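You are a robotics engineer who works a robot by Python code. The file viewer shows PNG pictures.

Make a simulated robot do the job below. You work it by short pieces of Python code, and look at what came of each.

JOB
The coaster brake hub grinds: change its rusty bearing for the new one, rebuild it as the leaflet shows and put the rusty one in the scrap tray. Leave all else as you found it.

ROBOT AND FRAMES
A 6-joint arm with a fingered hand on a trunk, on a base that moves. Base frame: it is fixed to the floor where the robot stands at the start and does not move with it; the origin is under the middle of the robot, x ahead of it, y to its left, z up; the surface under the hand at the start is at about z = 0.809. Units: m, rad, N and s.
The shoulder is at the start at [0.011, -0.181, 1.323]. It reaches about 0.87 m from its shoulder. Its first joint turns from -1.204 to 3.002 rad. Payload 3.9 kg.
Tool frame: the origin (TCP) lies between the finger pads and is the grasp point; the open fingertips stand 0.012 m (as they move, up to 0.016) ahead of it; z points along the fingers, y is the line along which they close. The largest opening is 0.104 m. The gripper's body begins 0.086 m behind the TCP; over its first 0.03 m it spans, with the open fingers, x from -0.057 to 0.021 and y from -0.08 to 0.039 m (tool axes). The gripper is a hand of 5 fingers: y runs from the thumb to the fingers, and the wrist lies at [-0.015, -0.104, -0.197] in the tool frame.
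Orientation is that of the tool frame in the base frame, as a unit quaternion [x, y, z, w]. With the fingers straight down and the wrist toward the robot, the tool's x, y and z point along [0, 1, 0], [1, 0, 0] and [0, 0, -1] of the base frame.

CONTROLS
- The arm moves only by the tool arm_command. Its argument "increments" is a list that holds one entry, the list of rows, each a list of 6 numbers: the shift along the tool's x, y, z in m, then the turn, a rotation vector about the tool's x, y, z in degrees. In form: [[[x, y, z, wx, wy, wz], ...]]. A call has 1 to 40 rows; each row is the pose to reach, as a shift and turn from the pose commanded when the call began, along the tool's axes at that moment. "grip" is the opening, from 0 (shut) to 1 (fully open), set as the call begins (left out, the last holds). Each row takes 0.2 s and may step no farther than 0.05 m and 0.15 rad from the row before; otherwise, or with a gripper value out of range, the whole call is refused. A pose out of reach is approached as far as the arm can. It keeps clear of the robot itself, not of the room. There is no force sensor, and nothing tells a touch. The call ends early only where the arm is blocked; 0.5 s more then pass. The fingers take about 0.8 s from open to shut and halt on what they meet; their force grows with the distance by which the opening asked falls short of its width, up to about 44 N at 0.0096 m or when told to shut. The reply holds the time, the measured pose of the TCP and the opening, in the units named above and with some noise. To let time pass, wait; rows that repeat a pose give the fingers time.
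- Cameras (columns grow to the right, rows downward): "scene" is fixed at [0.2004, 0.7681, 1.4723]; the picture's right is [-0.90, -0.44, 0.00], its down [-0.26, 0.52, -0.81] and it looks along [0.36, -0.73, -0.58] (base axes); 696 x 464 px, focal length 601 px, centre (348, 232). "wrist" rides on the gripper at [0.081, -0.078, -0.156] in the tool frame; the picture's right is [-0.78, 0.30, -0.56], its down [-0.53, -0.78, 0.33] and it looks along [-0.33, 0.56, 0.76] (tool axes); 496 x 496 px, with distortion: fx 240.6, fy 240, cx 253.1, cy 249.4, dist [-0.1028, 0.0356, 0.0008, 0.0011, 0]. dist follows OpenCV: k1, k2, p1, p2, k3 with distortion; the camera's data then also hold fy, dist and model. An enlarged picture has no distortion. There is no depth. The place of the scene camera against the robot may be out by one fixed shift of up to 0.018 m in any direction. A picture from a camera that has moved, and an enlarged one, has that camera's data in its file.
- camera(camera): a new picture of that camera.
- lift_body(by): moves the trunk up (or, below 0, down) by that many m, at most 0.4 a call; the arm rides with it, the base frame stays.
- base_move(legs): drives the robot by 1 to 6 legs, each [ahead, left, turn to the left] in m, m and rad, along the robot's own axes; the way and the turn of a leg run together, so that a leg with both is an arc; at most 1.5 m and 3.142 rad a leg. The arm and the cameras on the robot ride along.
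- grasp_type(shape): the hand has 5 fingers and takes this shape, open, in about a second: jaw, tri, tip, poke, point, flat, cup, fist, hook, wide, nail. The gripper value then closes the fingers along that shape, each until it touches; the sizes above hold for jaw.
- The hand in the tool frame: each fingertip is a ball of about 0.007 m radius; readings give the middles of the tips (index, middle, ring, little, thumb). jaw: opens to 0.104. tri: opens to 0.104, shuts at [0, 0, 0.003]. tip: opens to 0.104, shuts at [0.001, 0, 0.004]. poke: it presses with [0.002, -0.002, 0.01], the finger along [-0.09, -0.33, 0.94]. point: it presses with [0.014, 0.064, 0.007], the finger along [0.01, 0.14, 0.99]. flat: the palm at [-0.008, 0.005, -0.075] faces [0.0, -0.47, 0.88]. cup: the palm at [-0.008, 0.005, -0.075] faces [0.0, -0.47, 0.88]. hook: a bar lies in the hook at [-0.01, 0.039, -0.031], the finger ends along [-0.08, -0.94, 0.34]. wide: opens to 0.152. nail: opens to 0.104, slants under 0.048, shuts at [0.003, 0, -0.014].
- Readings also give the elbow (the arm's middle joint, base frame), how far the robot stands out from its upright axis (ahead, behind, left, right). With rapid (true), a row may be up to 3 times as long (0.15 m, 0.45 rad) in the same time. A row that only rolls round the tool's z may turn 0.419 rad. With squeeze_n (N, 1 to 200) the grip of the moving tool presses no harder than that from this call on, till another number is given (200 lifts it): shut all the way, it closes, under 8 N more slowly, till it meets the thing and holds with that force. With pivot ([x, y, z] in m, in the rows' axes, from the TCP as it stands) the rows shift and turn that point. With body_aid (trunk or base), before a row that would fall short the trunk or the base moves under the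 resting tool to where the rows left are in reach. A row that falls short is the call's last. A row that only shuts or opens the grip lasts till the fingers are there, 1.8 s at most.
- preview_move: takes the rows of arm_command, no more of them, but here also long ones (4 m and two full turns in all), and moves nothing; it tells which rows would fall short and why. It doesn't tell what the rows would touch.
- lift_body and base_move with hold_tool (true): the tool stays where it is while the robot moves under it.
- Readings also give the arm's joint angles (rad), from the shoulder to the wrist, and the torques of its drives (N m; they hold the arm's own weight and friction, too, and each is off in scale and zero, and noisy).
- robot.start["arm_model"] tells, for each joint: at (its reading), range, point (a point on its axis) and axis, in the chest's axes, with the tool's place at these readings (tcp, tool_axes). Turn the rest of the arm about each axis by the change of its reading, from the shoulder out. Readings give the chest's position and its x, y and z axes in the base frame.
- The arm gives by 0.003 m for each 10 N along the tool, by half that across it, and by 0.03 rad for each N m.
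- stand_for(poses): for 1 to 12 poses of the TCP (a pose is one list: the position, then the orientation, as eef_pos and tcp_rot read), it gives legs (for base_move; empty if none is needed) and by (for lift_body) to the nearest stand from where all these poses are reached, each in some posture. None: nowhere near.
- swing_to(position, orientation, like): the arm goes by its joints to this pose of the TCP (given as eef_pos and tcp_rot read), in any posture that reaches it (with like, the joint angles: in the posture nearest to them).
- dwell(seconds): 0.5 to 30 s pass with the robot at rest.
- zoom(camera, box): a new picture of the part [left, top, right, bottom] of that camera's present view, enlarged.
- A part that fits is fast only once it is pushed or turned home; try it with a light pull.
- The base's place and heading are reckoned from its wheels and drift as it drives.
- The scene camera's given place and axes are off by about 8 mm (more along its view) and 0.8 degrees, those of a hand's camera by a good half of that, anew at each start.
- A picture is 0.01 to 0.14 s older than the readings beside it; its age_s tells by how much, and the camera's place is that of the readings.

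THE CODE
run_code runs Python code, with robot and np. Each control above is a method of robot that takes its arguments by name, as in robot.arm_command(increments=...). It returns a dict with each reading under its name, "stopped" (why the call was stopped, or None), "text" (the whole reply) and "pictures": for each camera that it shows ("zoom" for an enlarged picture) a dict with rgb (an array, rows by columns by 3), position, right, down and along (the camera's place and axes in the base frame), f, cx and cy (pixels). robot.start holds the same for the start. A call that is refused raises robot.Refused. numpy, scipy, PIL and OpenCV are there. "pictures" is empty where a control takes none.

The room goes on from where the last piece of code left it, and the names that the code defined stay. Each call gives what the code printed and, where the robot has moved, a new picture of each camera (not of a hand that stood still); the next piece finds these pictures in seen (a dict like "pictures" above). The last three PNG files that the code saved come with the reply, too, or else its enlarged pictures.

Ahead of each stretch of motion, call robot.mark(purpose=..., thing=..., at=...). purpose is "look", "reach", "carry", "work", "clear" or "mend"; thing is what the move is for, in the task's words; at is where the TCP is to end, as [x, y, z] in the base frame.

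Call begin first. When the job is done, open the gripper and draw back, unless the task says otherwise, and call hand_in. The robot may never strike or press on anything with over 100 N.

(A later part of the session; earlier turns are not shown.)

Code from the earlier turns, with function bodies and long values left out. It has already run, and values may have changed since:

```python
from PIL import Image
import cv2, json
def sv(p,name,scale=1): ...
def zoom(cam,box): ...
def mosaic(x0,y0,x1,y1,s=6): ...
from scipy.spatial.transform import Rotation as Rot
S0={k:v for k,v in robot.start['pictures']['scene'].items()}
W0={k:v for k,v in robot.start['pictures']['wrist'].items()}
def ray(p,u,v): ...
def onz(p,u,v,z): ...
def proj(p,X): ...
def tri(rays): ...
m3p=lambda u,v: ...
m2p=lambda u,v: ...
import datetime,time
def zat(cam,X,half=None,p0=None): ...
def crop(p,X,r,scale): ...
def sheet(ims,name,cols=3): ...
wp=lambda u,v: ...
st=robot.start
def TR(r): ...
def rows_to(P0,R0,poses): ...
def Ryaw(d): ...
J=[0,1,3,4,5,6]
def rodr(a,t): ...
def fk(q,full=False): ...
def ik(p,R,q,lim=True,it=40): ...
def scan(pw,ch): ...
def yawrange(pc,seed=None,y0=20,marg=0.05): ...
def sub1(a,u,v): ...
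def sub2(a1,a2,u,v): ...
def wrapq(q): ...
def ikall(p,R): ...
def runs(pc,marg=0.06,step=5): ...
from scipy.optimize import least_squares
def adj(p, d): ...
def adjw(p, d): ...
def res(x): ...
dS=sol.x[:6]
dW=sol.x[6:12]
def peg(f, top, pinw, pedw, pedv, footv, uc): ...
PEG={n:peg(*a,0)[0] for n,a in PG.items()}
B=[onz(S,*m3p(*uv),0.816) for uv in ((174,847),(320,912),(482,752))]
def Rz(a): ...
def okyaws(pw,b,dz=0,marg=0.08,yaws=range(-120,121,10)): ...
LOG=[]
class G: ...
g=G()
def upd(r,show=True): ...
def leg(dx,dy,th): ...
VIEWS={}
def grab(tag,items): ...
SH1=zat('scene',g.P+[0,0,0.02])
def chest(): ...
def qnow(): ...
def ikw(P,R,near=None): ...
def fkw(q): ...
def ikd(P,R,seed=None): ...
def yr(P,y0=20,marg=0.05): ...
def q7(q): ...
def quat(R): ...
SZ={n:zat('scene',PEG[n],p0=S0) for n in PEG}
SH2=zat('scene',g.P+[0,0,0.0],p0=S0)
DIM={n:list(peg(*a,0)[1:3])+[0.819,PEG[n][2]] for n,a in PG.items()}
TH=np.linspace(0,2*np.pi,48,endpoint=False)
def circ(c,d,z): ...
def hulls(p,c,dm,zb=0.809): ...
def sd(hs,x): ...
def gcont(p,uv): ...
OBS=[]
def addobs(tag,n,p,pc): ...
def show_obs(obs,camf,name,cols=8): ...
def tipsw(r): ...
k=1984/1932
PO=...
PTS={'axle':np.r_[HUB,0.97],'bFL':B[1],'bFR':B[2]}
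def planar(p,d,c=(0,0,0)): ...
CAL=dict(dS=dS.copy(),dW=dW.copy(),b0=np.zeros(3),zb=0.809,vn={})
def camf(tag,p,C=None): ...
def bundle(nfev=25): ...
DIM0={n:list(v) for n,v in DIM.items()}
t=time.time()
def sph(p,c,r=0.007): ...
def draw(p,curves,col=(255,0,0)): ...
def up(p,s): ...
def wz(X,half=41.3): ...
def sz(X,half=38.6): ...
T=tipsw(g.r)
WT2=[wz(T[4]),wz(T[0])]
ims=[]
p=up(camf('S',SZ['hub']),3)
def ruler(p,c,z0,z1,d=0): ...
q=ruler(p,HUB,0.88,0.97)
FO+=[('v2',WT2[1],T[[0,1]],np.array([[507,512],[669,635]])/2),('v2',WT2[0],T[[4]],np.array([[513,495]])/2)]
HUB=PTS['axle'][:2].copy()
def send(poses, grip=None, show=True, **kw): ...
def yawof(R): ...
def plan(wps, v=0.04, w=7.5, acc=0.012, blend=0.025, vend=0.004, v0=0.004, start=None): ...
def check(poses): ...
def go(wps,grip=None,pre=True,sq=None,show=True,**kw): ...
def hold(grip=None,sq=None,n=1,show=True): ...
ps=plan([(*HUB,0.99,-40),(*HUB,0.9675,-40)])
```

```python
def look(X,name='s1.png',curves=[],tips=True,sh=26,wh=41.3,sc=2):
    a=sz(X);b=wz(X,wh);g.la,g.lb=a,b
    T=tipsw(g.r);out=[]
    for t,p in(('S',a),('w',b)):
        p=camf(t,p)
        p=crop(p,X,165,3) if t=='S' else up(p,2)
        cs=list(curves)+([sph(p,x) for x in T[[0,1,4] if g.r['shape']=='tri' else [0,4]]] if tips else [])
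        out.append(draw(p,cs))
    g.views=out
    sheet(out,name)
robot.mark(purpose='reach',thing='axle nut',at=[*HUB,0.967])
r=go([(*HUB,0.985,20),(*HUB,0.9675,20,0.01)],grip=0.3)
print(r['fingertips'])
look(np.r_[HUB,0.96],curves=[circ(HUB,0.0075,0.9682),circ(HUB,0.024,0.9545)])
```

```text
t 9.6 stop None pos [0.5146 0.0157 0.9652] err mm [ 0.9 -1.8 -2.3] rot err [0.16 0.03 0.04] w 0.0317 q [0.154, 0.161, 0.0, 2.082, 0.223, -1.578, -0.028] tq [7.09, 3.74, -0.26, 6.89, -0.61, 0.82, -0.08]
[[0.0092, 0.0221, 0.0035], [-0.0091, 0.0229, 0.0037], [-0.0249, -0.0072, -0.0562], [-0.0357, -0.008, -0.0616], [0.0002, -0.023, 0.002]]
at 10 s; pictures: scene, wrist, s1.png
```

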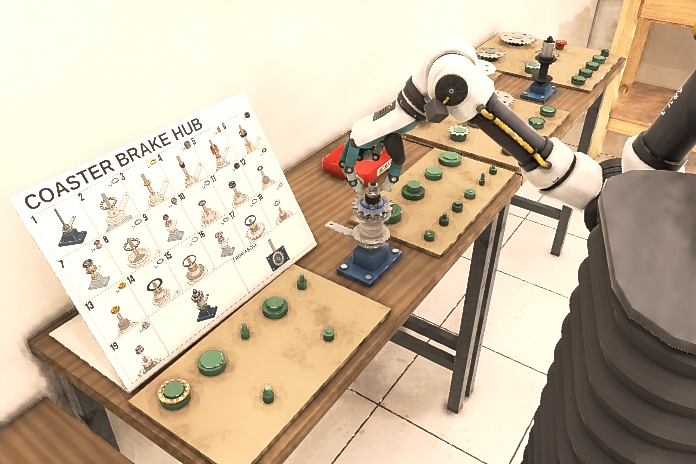

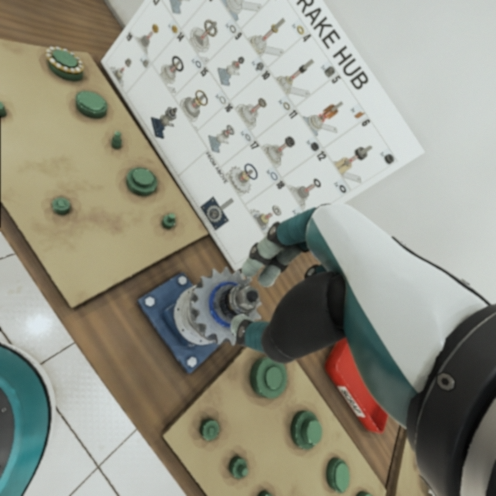

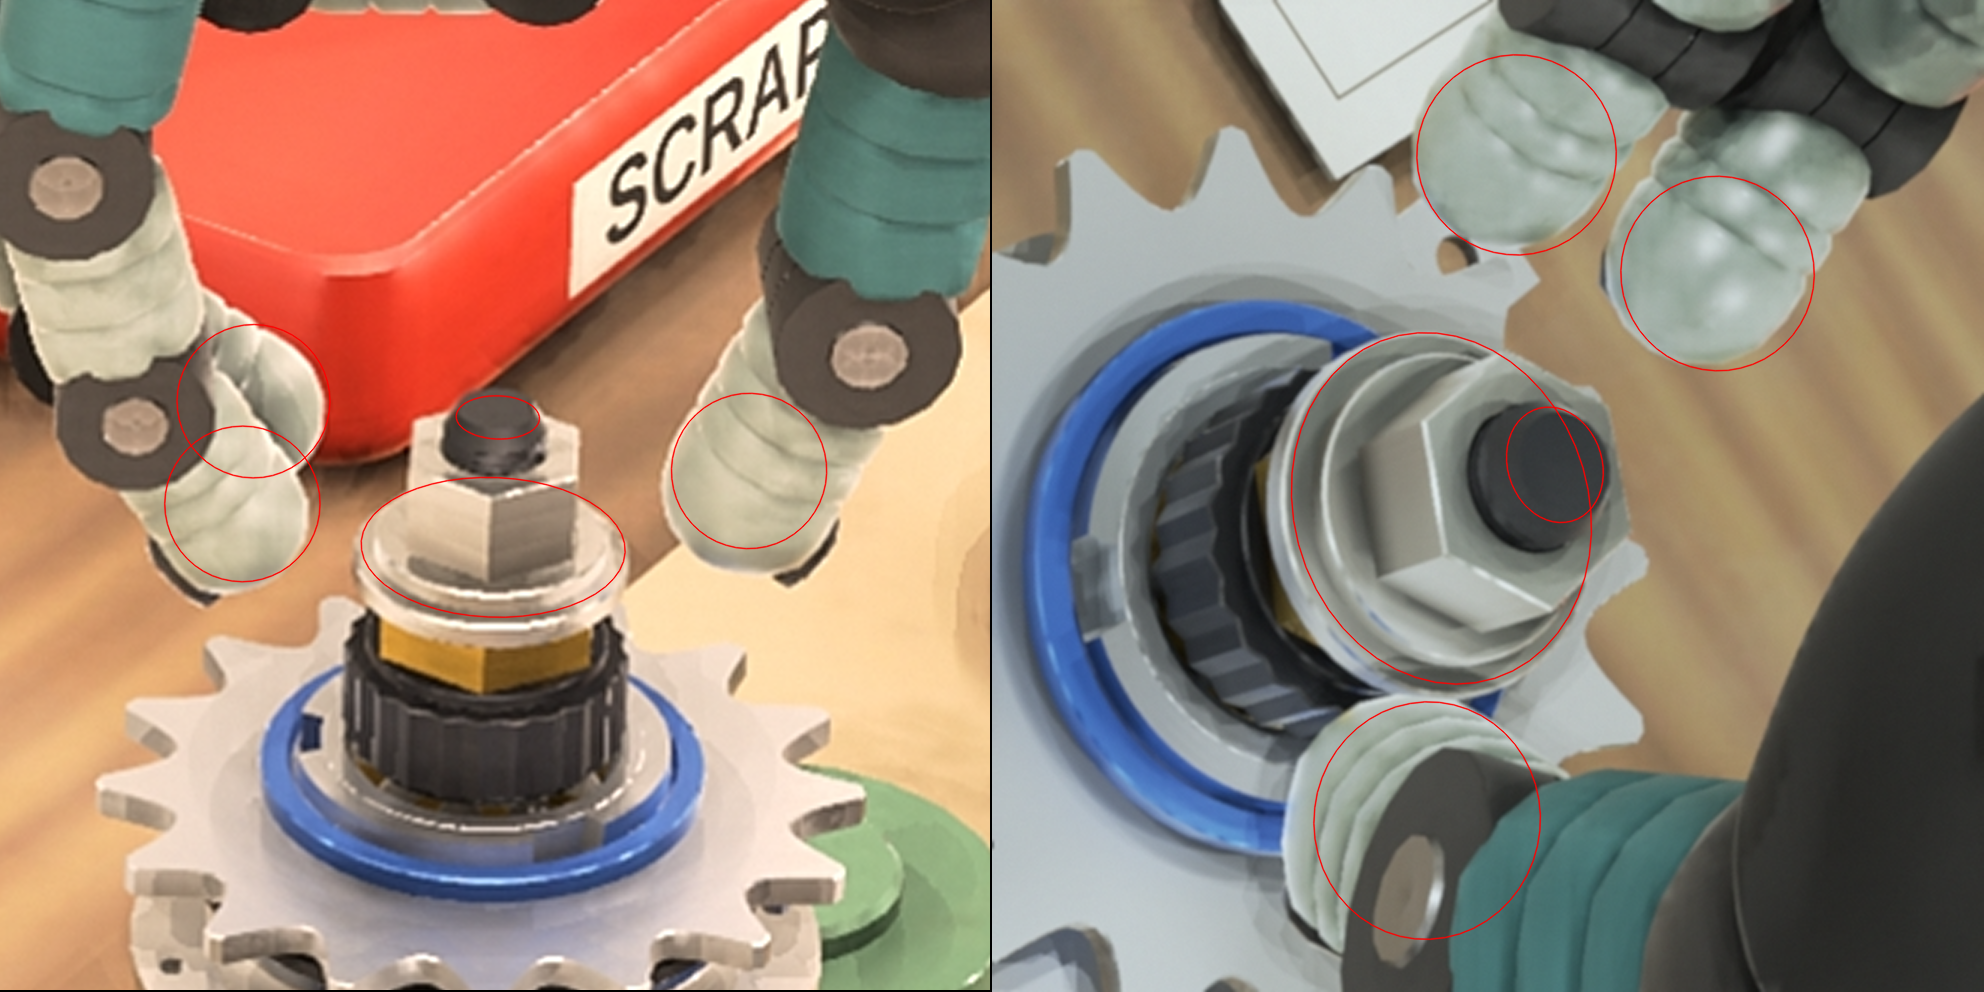

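```python
g.P=g.P+[0.0008,-0.0013,-0.0018];g.R=Rot.from_rotvec(np.radians([0.16,0.03,0.04])).as_matrix()@g.R
r=send([(np.r_[HUB,0.966],Ryaw(20))],grip=0.0,squeeze_n=20)
print(r['fingertips'])
look(np.r_[HUB,0.96],'s1.png',tips=False)
```

```text
t 10.2 stop None pos [0.5137 0.0189 0.9676] err mm [-0.   1.4  1.6] rot err [-0.13 -0.19 -0.05] w 0.0198 q [0.157, 0.145, 0.0, 2.086, 0.204, -1.587, -0.038] tq [6.4, 4.66, -0.44, 6.42, -0.46, 0.94, -0.09]
[[0.0093, 0.0152, 0.0036], [-0.0088, 0.0166, 0.0042], [-0.0249, -0.0072, -0.0562], [-0.0357, -0.008, -0.0616], [0.0006, -0.017, 0.0034]]
at 10 s; pictures: scene, wrist, s1.png
```

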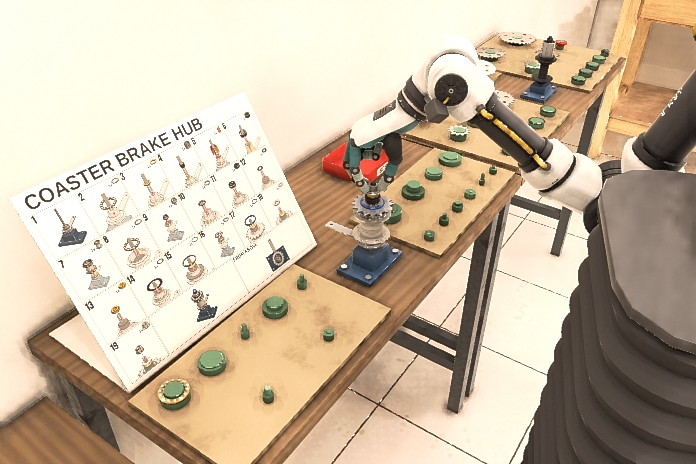

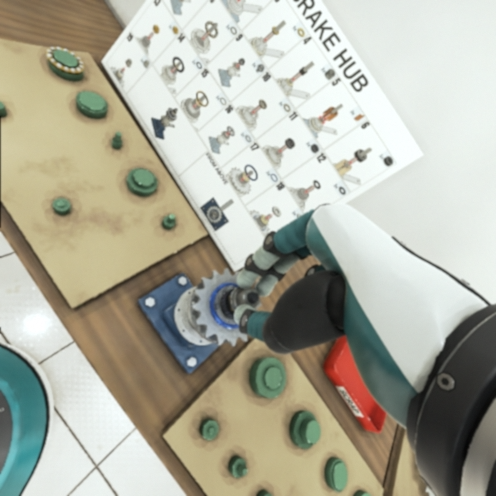

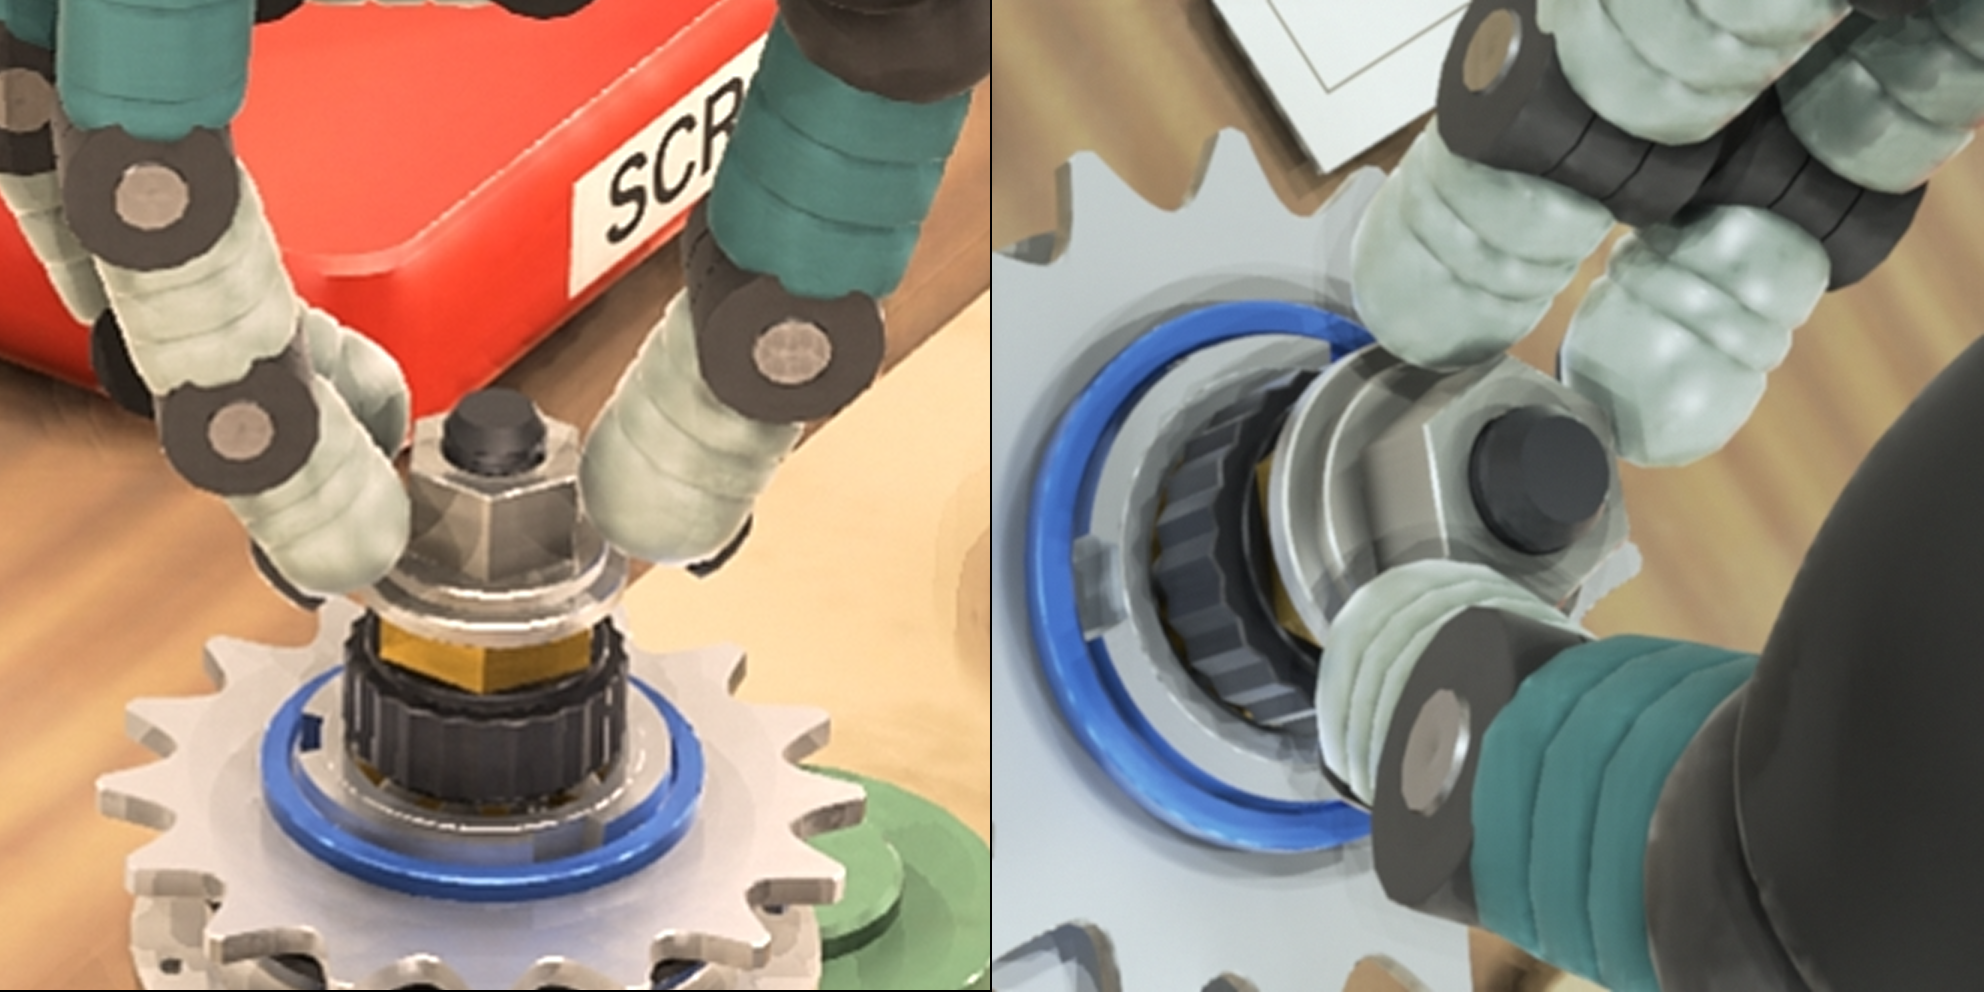

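```python
def camT(p):return np.array(p['position']),np.array([p['right'],p['down'],p['along']]).T
cp,cR=camT(W0);P_,R_=TR(st)
print(R_.T@(cp-P_),R_.T@cR)
for i,(rr,pp) in enumerate([(VIEWS['v1']['r'],VIEWS['v1']['full']),(VIEWS['v2']['r'],VIEWS['v2']['full']),(r,r['pictures']['wrist'])]):
    cp,cR=camT(pp);P_,R_=TR(rr);print(R_.T@(cp-P_),(R_.T@cR).ravel())
cp,cR=camT(r['pictures']['wrist']);P_,R_=TR(r)
print(r['pictures']['wrist']['position'],robot.camera(camera='wrist')['pictures']['wrist']['position'])
print(robot.preview_move(increments=[[[0,0,0,0,0,0]]]))
```

```text
[ 0.0797 -0.0791 -0.1564] [[-0.7757 -0.5342 -0.336 ]
 [ 0.2949 -0.7775  0.5553]
 [-0.5579  0.3316  0.7607]]
Traceback (most recent call last):
  File "code25", line 5, in <module>
    for i,(rr,pp) in enumerate([(VIEWS['v1']['r'],VIEWS['v1']['full']),(VIEWS['v2']['r'],VIEWS['v2']['full']),(r,r['pictures']['wrist'])]):
                                                                                                                 ~~~~~~~~~~~~~^^^^^^^^^
KeyError: 'wrist'
at 10 s; pictures: none, as the robot has not moved
```

```python
pw=robot.camera(camera='wrist')['pictures']['wrist']
for i,(rr,pp) in enumerate([(VIEWS['v1']['r'],VIEWS['v1']['full']),(VIEWS['v2']['r'],VIEWS['v2']['full']),(r,pw)]):
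    cp,cR=camT(pp);P_,R_=TR(rr);print(R_.T@(cp-P_),(R_.T@cR).ravel())
for i in range(3):print(robot.camera(camera='wrist')['pictures']['wrist']['position'])
print(g.lb['position'])
print(robot.preview_move(increments=[[[0,0,0,0,0,0]]]))
```

```text
[ 0.0819 -0.078  -0.1558] [-0.7752 -0.5351 -0.3358  0.2955 -0.7769  0.5561 -0.5584  0.3318  0.7604]
[ 0.0806 -0.0797 -0.1563] [-0.7776 -0.5332 -0.3335  0.2947 -0.7775  0.5556 -0.5555  0.3337  0.7616]
[ 0.0808 -0.0793 -0.1562] [-0.7753 -0.535  -0.336   0.2965 -0.7778  0.5543 -0.5578  0.33    0.7615]
[0.4111 0.0682 1.1234]
[0.4111 0.0682 1.1234]
[0.4111 0.0682 1.1234]
[0.4111 0.0682 1.1234]
{'stopped': None, 'text': 'every row is in reach\nfingertips at the last pose, as now bent (base frame): [[0.52, 0.031, 0.964], [0.528, 0.015, 0.964], [0.515, -0.007, 1.024], [0.518, -0.018, 1.03], [0.499, 0.014, 0.965]]', 'every row is in reach': '', 'fingertips at the last pose, as now bent (base frame)': [[0.52, 0.031, 0.964], [0.528, 0.015, 0.964], [0.515, -0.007, 1.024], [0.518, -0.018, 1.03], [0.499, 0.014, 0.965]], 'pictures': {}}
at 10 s; pictures: scene, wrist
```

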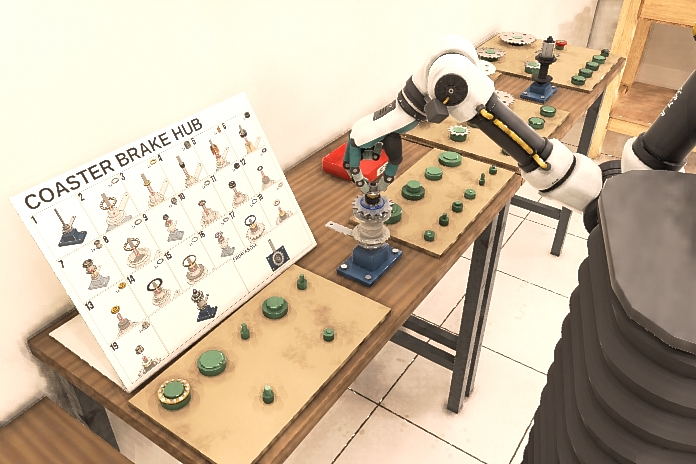

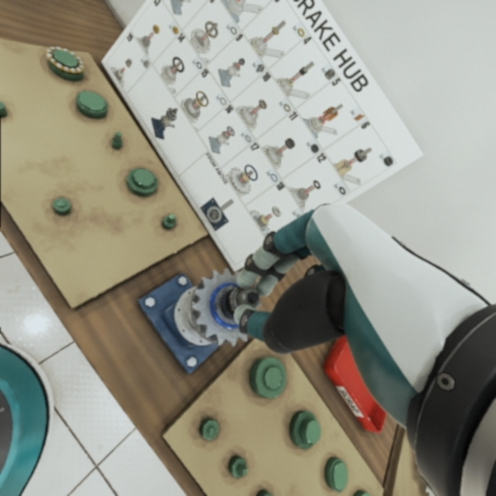

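```python
MS=[]
for rr,pp in[(st,W0),(VIEWS['v1']['r'],VIEWS['v1']['full']),(VIEWS['v2']['r'],VIEWS['v2']['full']),(r,pw)]:
    cp,cR=camT(pp);P_,R_=TR(rr);MS.append((R_.T@(cp-P_),R_.T@cR))
def mount():
    return np.mean([m[0] for m in MS],0),Rot.from_matrix([m[1] for m in MS]).mean().as_matrix()
MT,MR=mount();MT=np.array([0.0808,-0.0785,-0.1562])
def pose(p=None):
    p=p or robot.camera(camera='wrist')['pictures']['wrist'];cp,cR=camT(p)
    R=Rot.from_matrix(cR@MR.T).as_matrix();return cp-R@MT,R
def upd(r,show=True):
    g.r=r;LOG.append({k:v for k,v in r.items() if k not in('pictures','text')})
    p=robot.camera(camera='wrist')['pictures']['wrist'];cp,cR=camT(p);P_,R_=TR(r);MS.append((R_.T@(cp-P_),R_.T@cR))
    P,R=pose(p);g.mP,g.mR=P,R;LOG[-1]['cam']=(P,R);LOG[-1]['cmd']=(g.P.copy(),g.R.copy())
    if show:
        print('t',r['time_s'],r['stopped'] or '','pos',P,'yaw %.1f'%yawof(R),'err',((P-g.P)*1e3).round(1),np.degrees(Rot.from_matrix(R@g.R.T).as_rotvec()).round(2),'w',r['gripper_width'],'tq',[r['joint torques'][i] for i in J],'tips',(np.array(r['fingertips'])[[0,1,4]]*1e3).round(1).tolist())
    return r
def tipsnow():return g.mP+np.array(g.r['fingertips'])@g.mR.T
def look(X,name='s1.png',curves=[],tips=False,wh=41.3,r=165):
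    a=sz(X);b=wz(X,wh);g.la,g.lb=a,b
    T=tipsnow();out=[]
    for t,p in(('S',a),('w',b)):
        p=camf(t,p)
        p=crop(p,X,r,495/r) if t=='S' else up(p,2)
        cs=list(curves)+([sph(p,x) for x in T[[0,1,4] if g.r['shape']=='tri' else [0,4]]] if tips else [])
        out.append(draw(p,cs))
    g.views=out
    sheet(out,name)
print(pose())
robot.mark(purpose='work',thing='axle nut',at=[*HUB,0.9675])
r=go([(*HUB,0.9675,90)],w=12)
look(np.r_[HUB,0.96])
```

```text
(array([0.5128, 0.0185, 0.9676]), array([[-0.3415,  0.9399,  0.0022],
       [ 0.9399,  0.3415, -0.0039],
       [-0.0044,  0.0008, -1.    ]]))
t 12.9  pos [0.5101 0.0211 0.9694] yaw 90.5 err [-3.6  3.6  1.9] [ 0.05 -0.25  0.47] w 0.0041 tq [10.2, 10.05, 5.81, -0.6, 0.56, -0.15] tips [[7.6, 5.4, 3.0], [-9.7, 6.1, 1.6], [11.6, 2.2, -1.4]]
at 13 s; pictures: scene, wrist, s1.png
```

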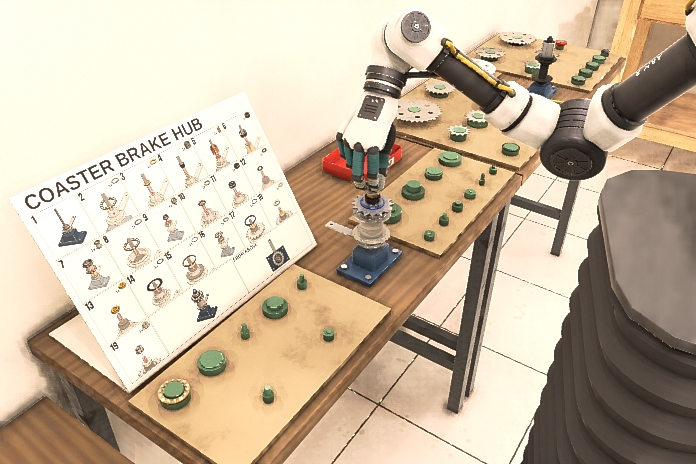

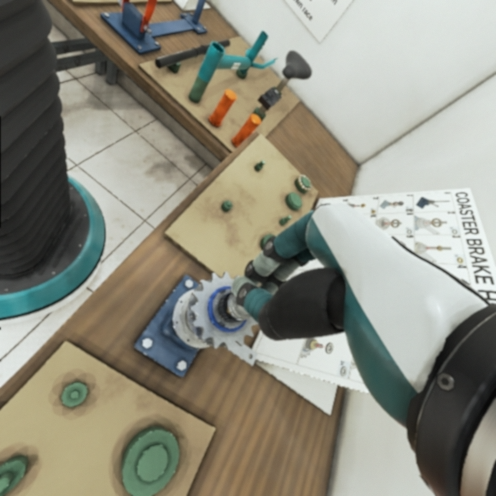

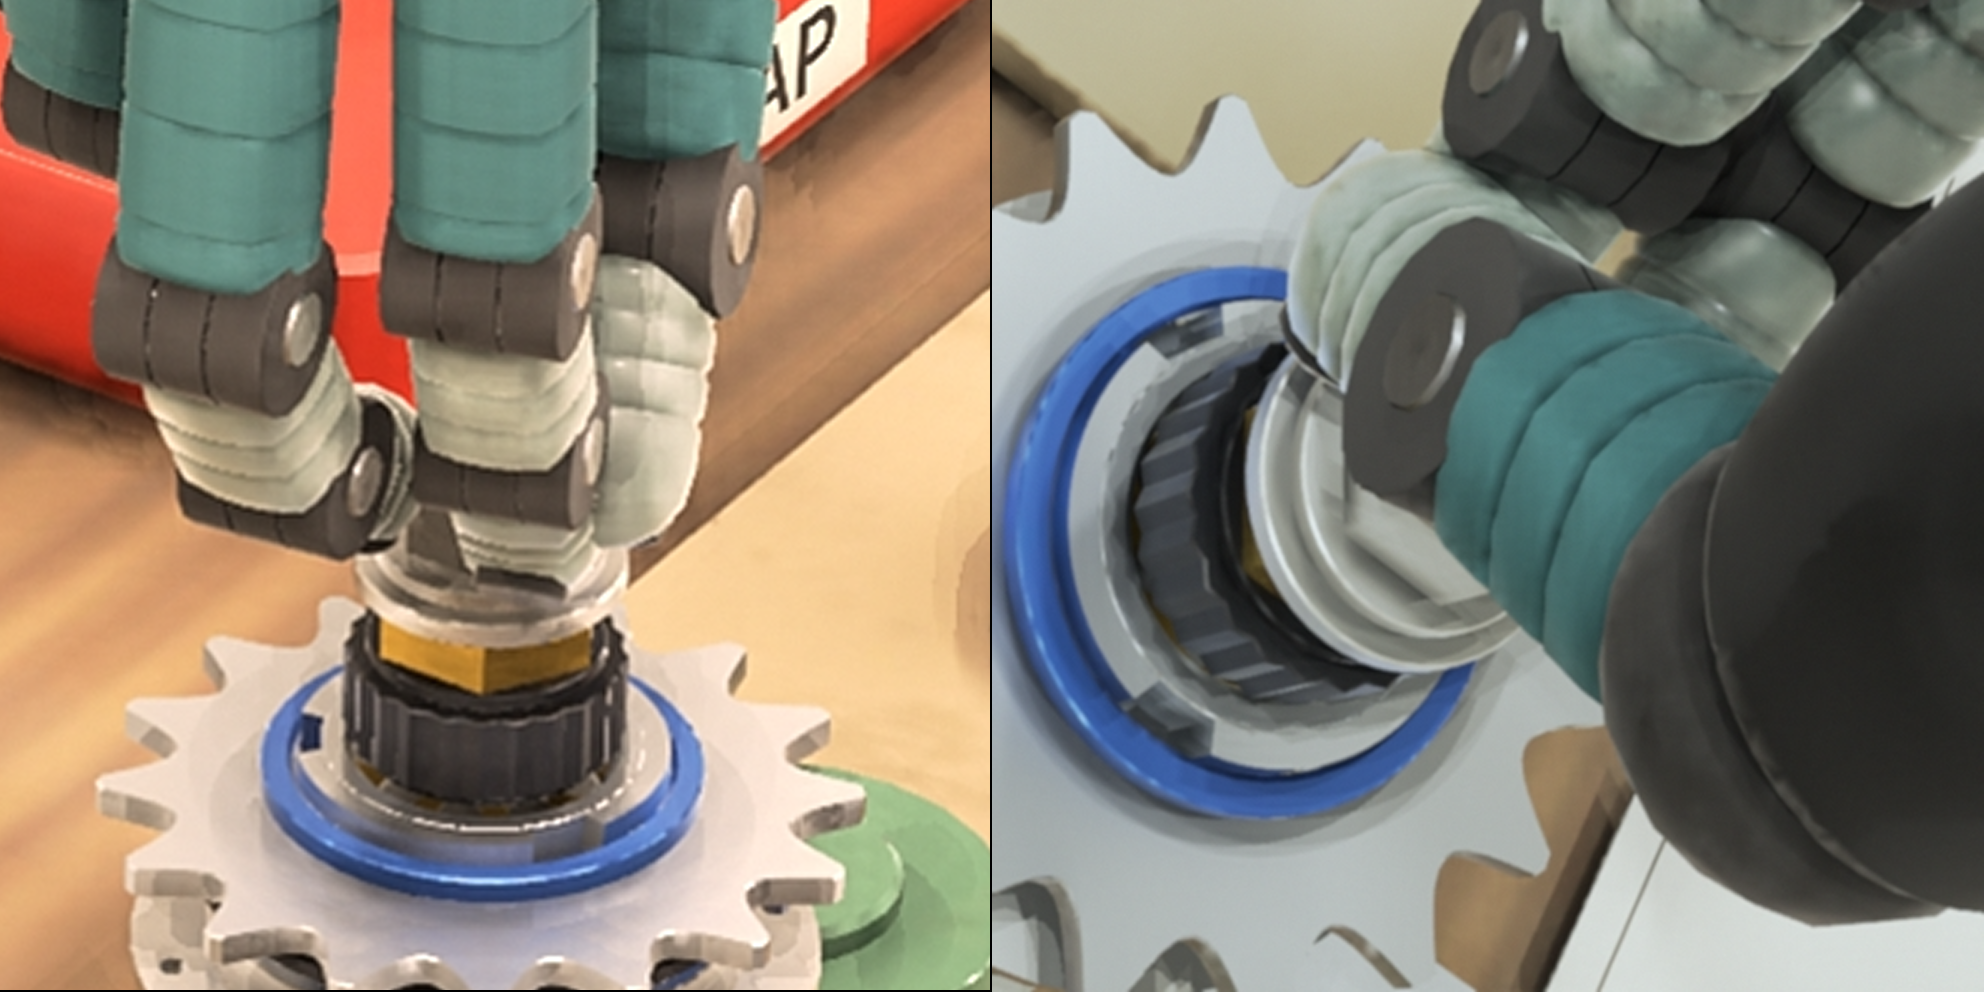

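```python
robot.mark(purpose='mend',thing='axle nut',at=[*HUB,0.972])
ps=[(np.r_[HUB,0.969],Ryaw(90)),(np.r_[HUB,0.971],Ryaw(89))]+plan([(*HUB,0.972,20)],w=15,start=[*HUB,0.971,89])
r=send(ps,grip=0.3)
look(np.r_[HUB,0.96])
```

```text
t 15.3  pos [0.5115 0.0203 0.9737] yaw 20.0 err [-2.2  2.8  1.7] [ 0.33  0.03 -0.03] w 0.0317 tq [7.49, 4.83, 7.05, -0.48, 0.99, -0.06] tips [[9.6, 23.4, 3.8], [-9.2, 23.0, 3.9], [-0.4, -24.6, 3.3]]
at 15 s; pictures: scene, wrist, s1.png
```

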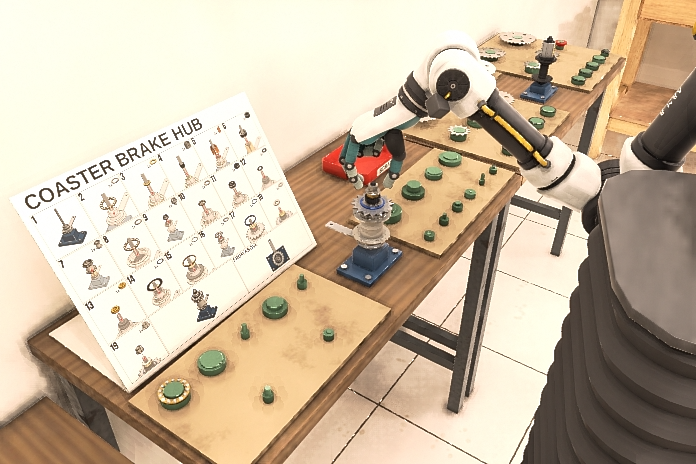

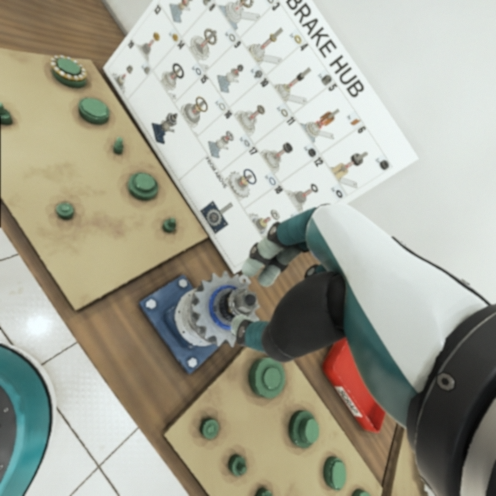

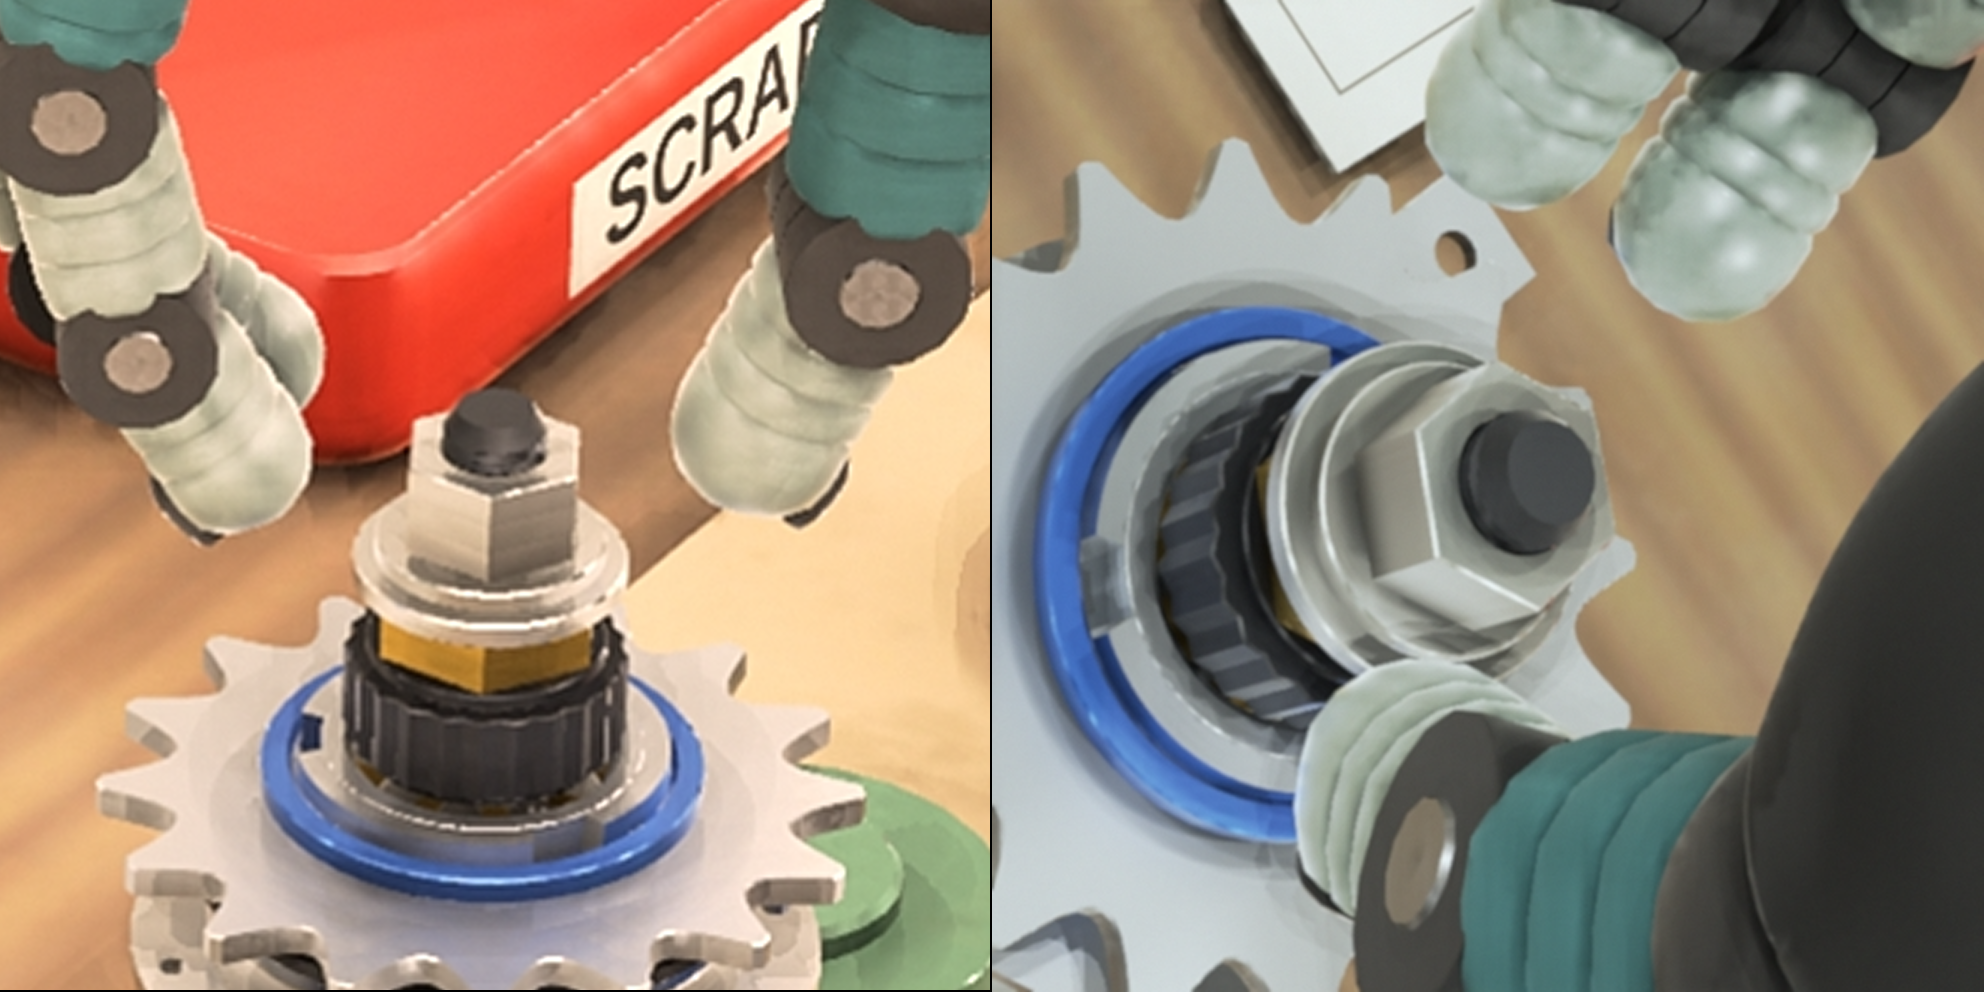

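```python
print(r['robot x, y, heading'],r['chest position'],mount()[0])
def sync(k=1.0):
    g.mP,g.mR=pose()
    g.P=g.P+k*(g.mP-g.P);g.R=Rot.from_rotvec(k*Rot.from_matrix(g.mR@g.R.T).as_rotvec()).as_matrix()@g.R
sync()
robot.mark(purpose='reach',thing='axle nut',at=[*HUB,0.965])
r=go([(*HUB,0.965,20)])
r=hold(grip=0.0,sq=35)
look(np.r_[HUB,0.96])
```

```text
[0.0148, 0.1616, 0.215] [-0.0112, 0.1539, 1.3218] [ 0.0812 -0.0789 -0.1561]
t 16.0  pos [0.5156 0.0176 0.9655] yaw 20.0 err [1.9 0.1 0.5] [-0.46  0.14  0.02] w 0.0317 tq [6.44, 4.84, 7.29, -0.43, 0.93, -0.01] tips [[9.6, 23.4, 3.8], [-9.2, 23.0, 3.9], [-0.4, -24.6, 3.3]]
t 17.7  pos [0.5167 0.0142 0.9654] yaw 19.9 err [ 3.  -3.4  0.4] [-0.65 -0.14 -0.11] w 0.006 tq [6.49, 1.73, 6.83, 0.65, 1.03, -0.03] tips [[8.1, 9.8, 4.8], [-9.5, 7.9, 3.9], [1.2, -13.1, 1.6]]
at 18 s; pictures: scene, wrist, s1.png
```

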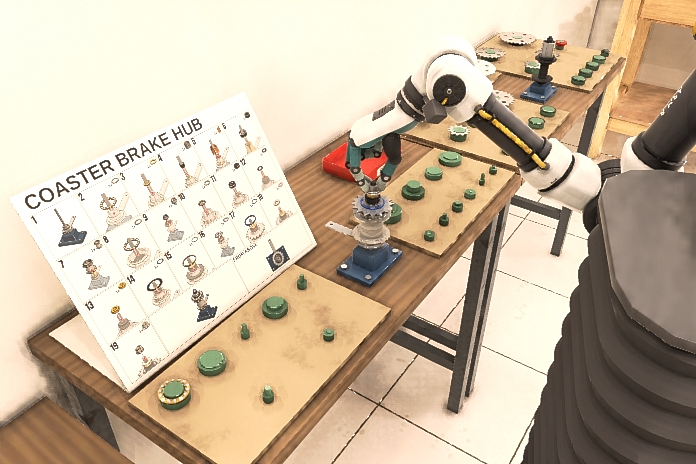

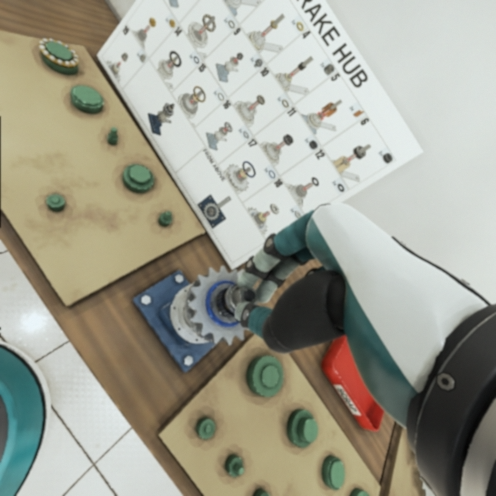

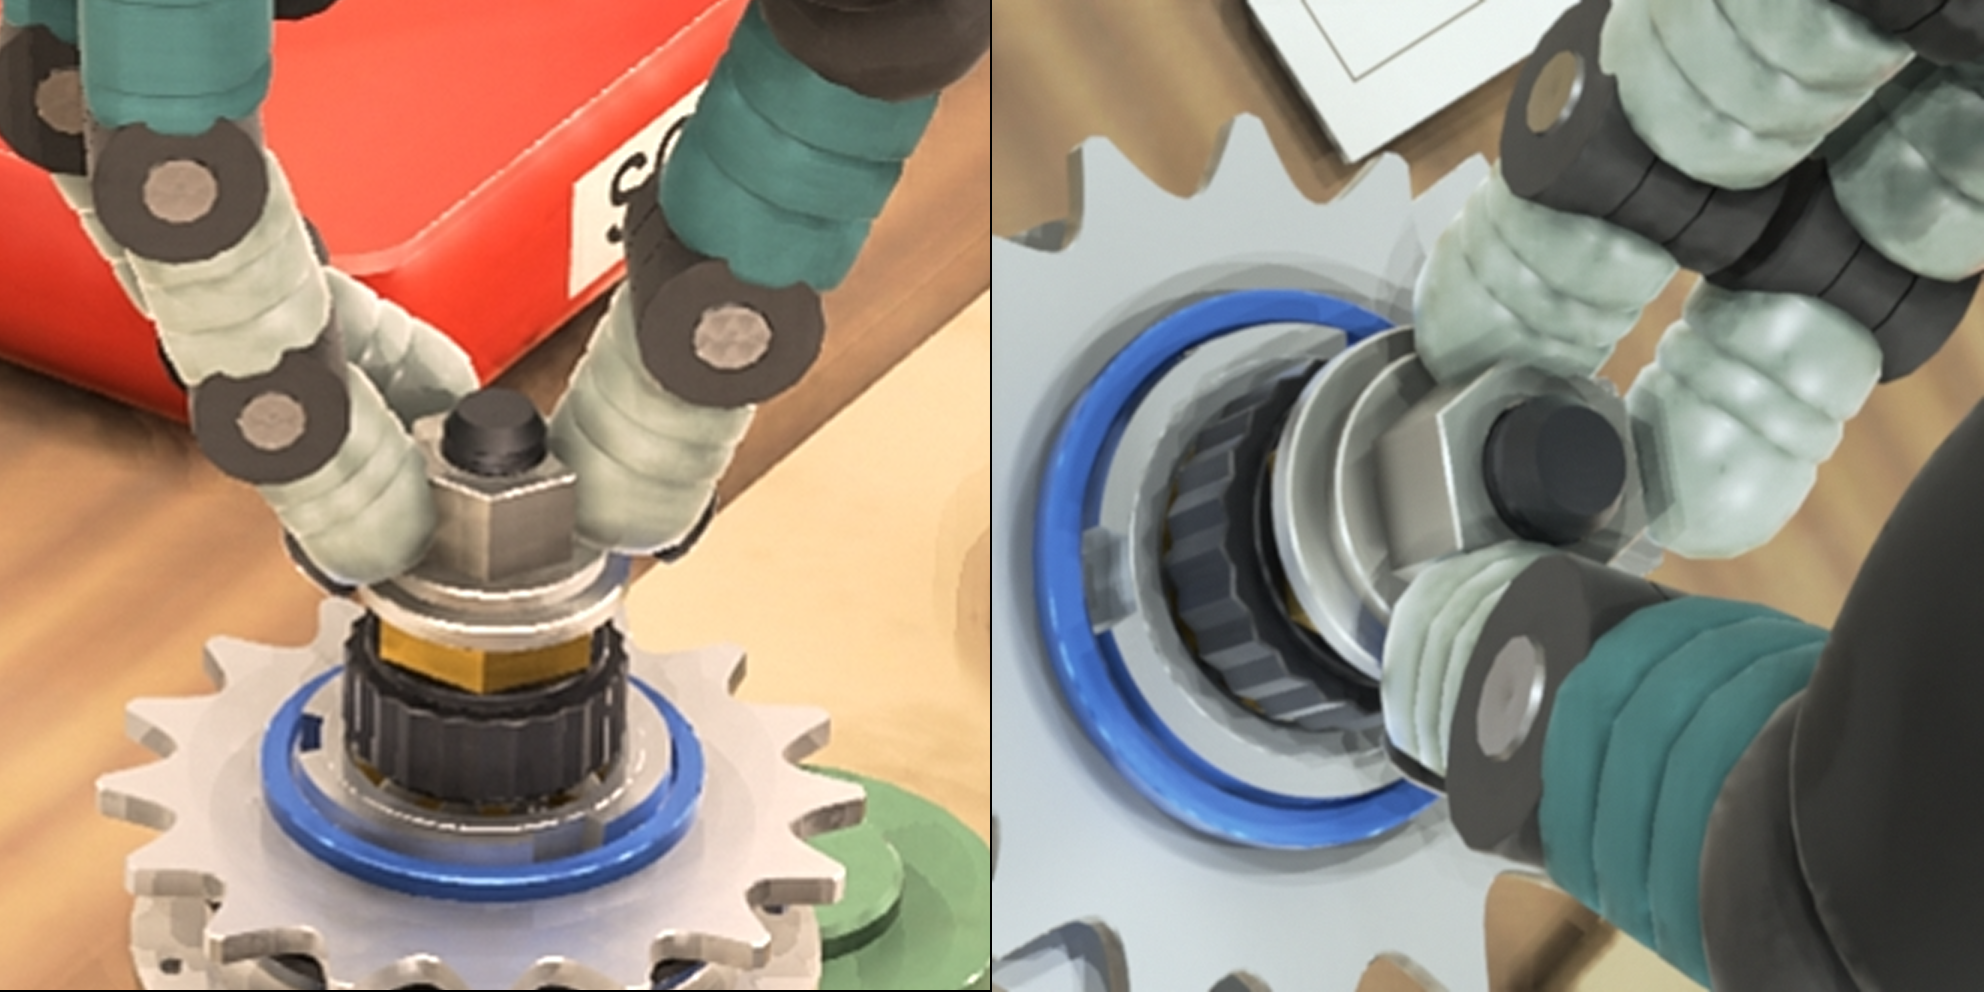

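```python
robot.mark(purpose='work',thing='axle nut',at=[*HUB,0.970])
r=go([(*HUB,0.970,20,0.0015)],v0=0.0015,vend=0.0015)
look(np.r_[HUB,0.96])
```

```text
t 19.1  pos [0.5085 0.0189 0.9715] yaw 20.0 err [-5.2  1.4  1.5] [-0.39  0.15  0.02] w 0.0008 tq [8.47, 5.97, 5.68, -0.85, 2.63, -0.15] tips [[8.9, 1.0, 1.4], [-10.4, -8.1, -4.2], [-0.1, -2.6, -0.9]]
at 19 s; pictures: scene, wrist, s1.png
```

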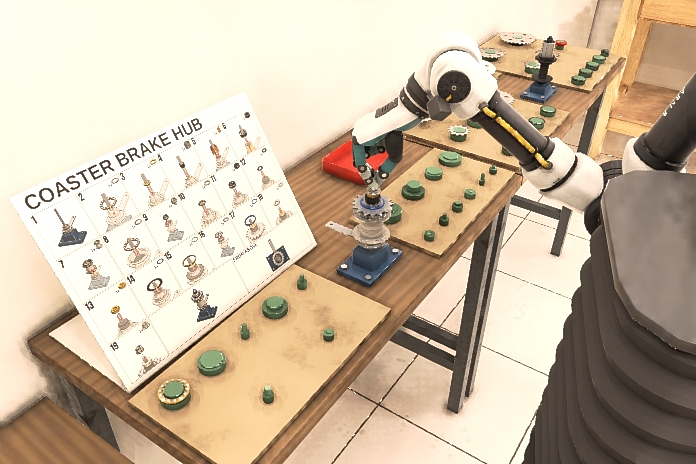

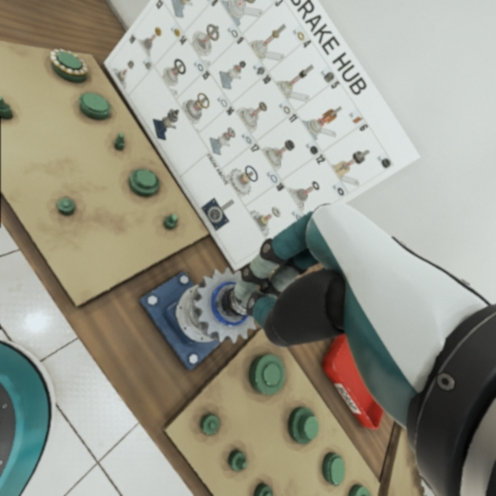

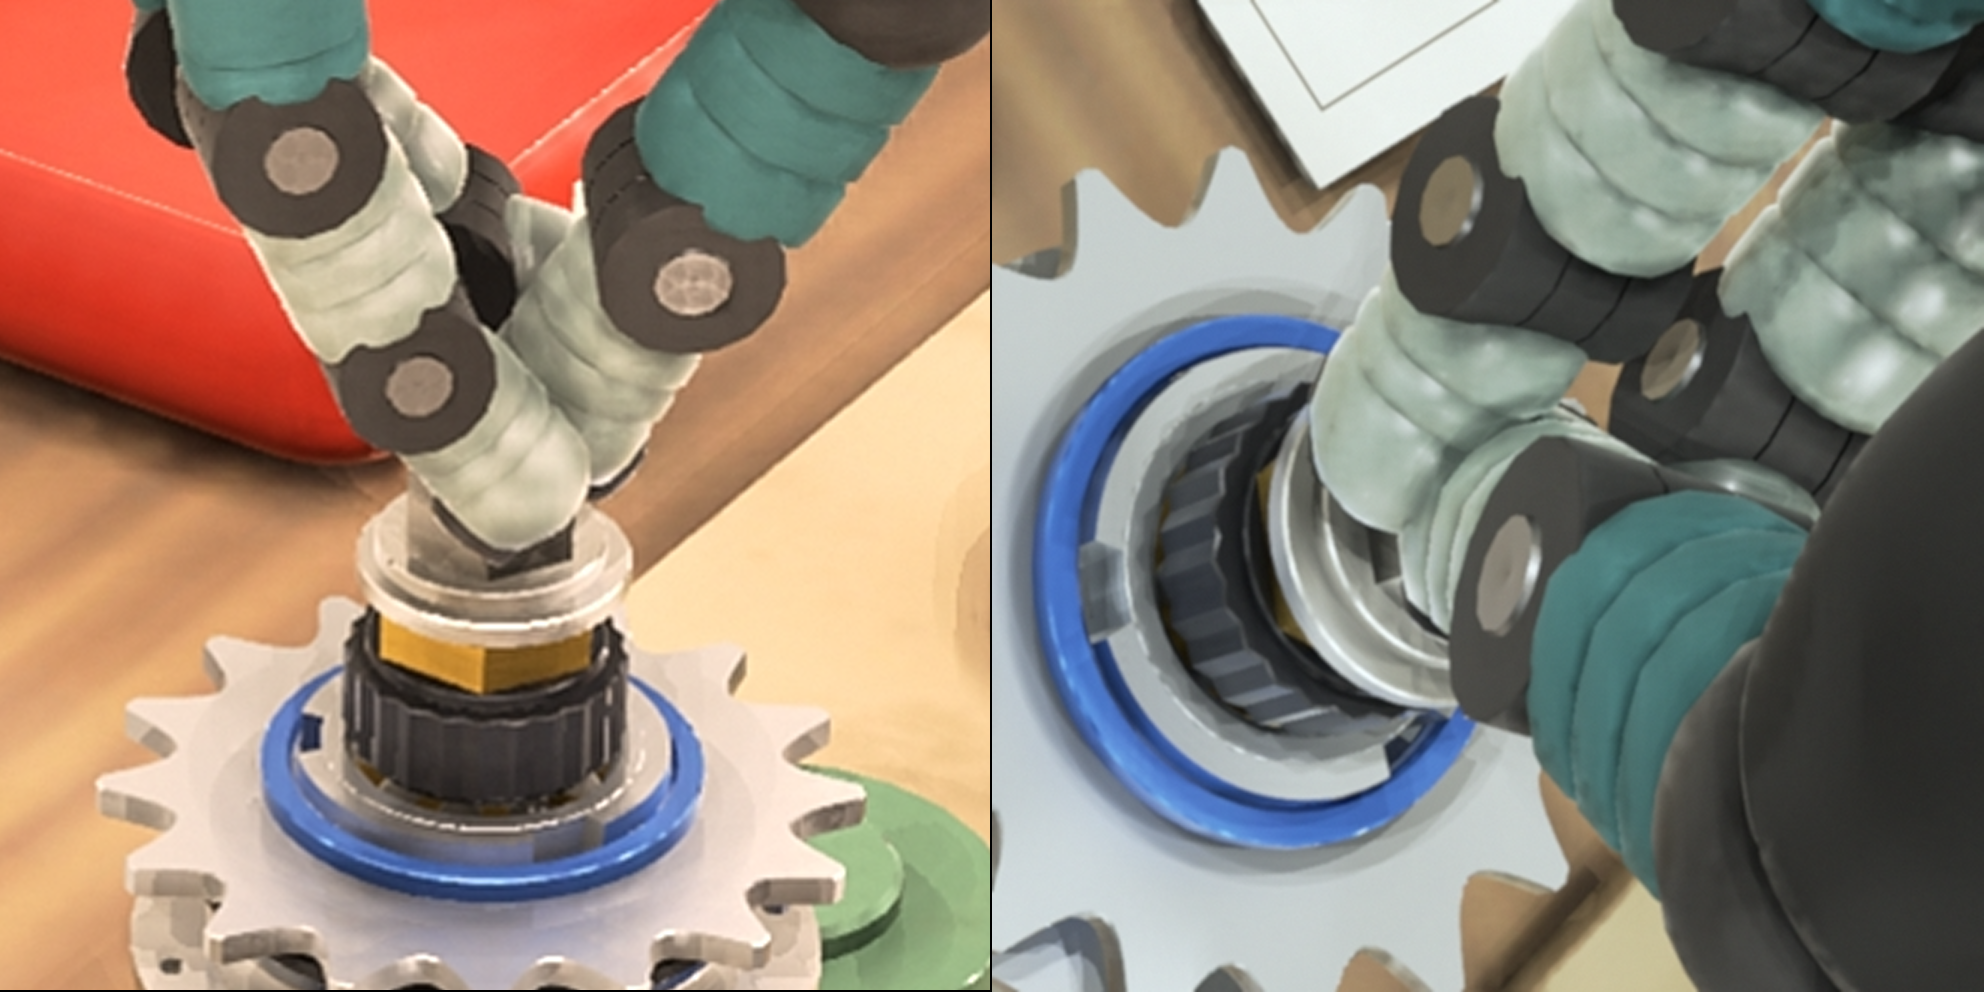

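```python
robot.mark(purpose='mend',thing='axle nut',at=[*HUB,0.970])
r=hold(grip=0.3)
look(np.r_[HUB,0.96])
def cmp(a,b,X,name,rr=70,s=6):
    a=crop(camf('S',a),X,rr,s)['rgb'];b=crop(camf('S',b),X,rr,s)['rgb'];sheet([a,b],name)
cmp(SZ['hub'],g.la,np.r_[HUB,0.955],'s2.png')
```

```text
t 20.4  pos [0.5141 0.0167 0.9714] yaw 19.9 err [ 0.4 -0.8  1.4] [-0.39  0.12 -0.06] w 0.0305 tq [6.7, 4.62, 6.38, -0.44, 0.95, -0.03] tips [[9.2, 21.8, 4.4], [-9.6, 22.7, 3.9], [-0.4, -24.4, 3.0]]
at 20 s; pictures: scene, wrist, s1.png, s2.png
```

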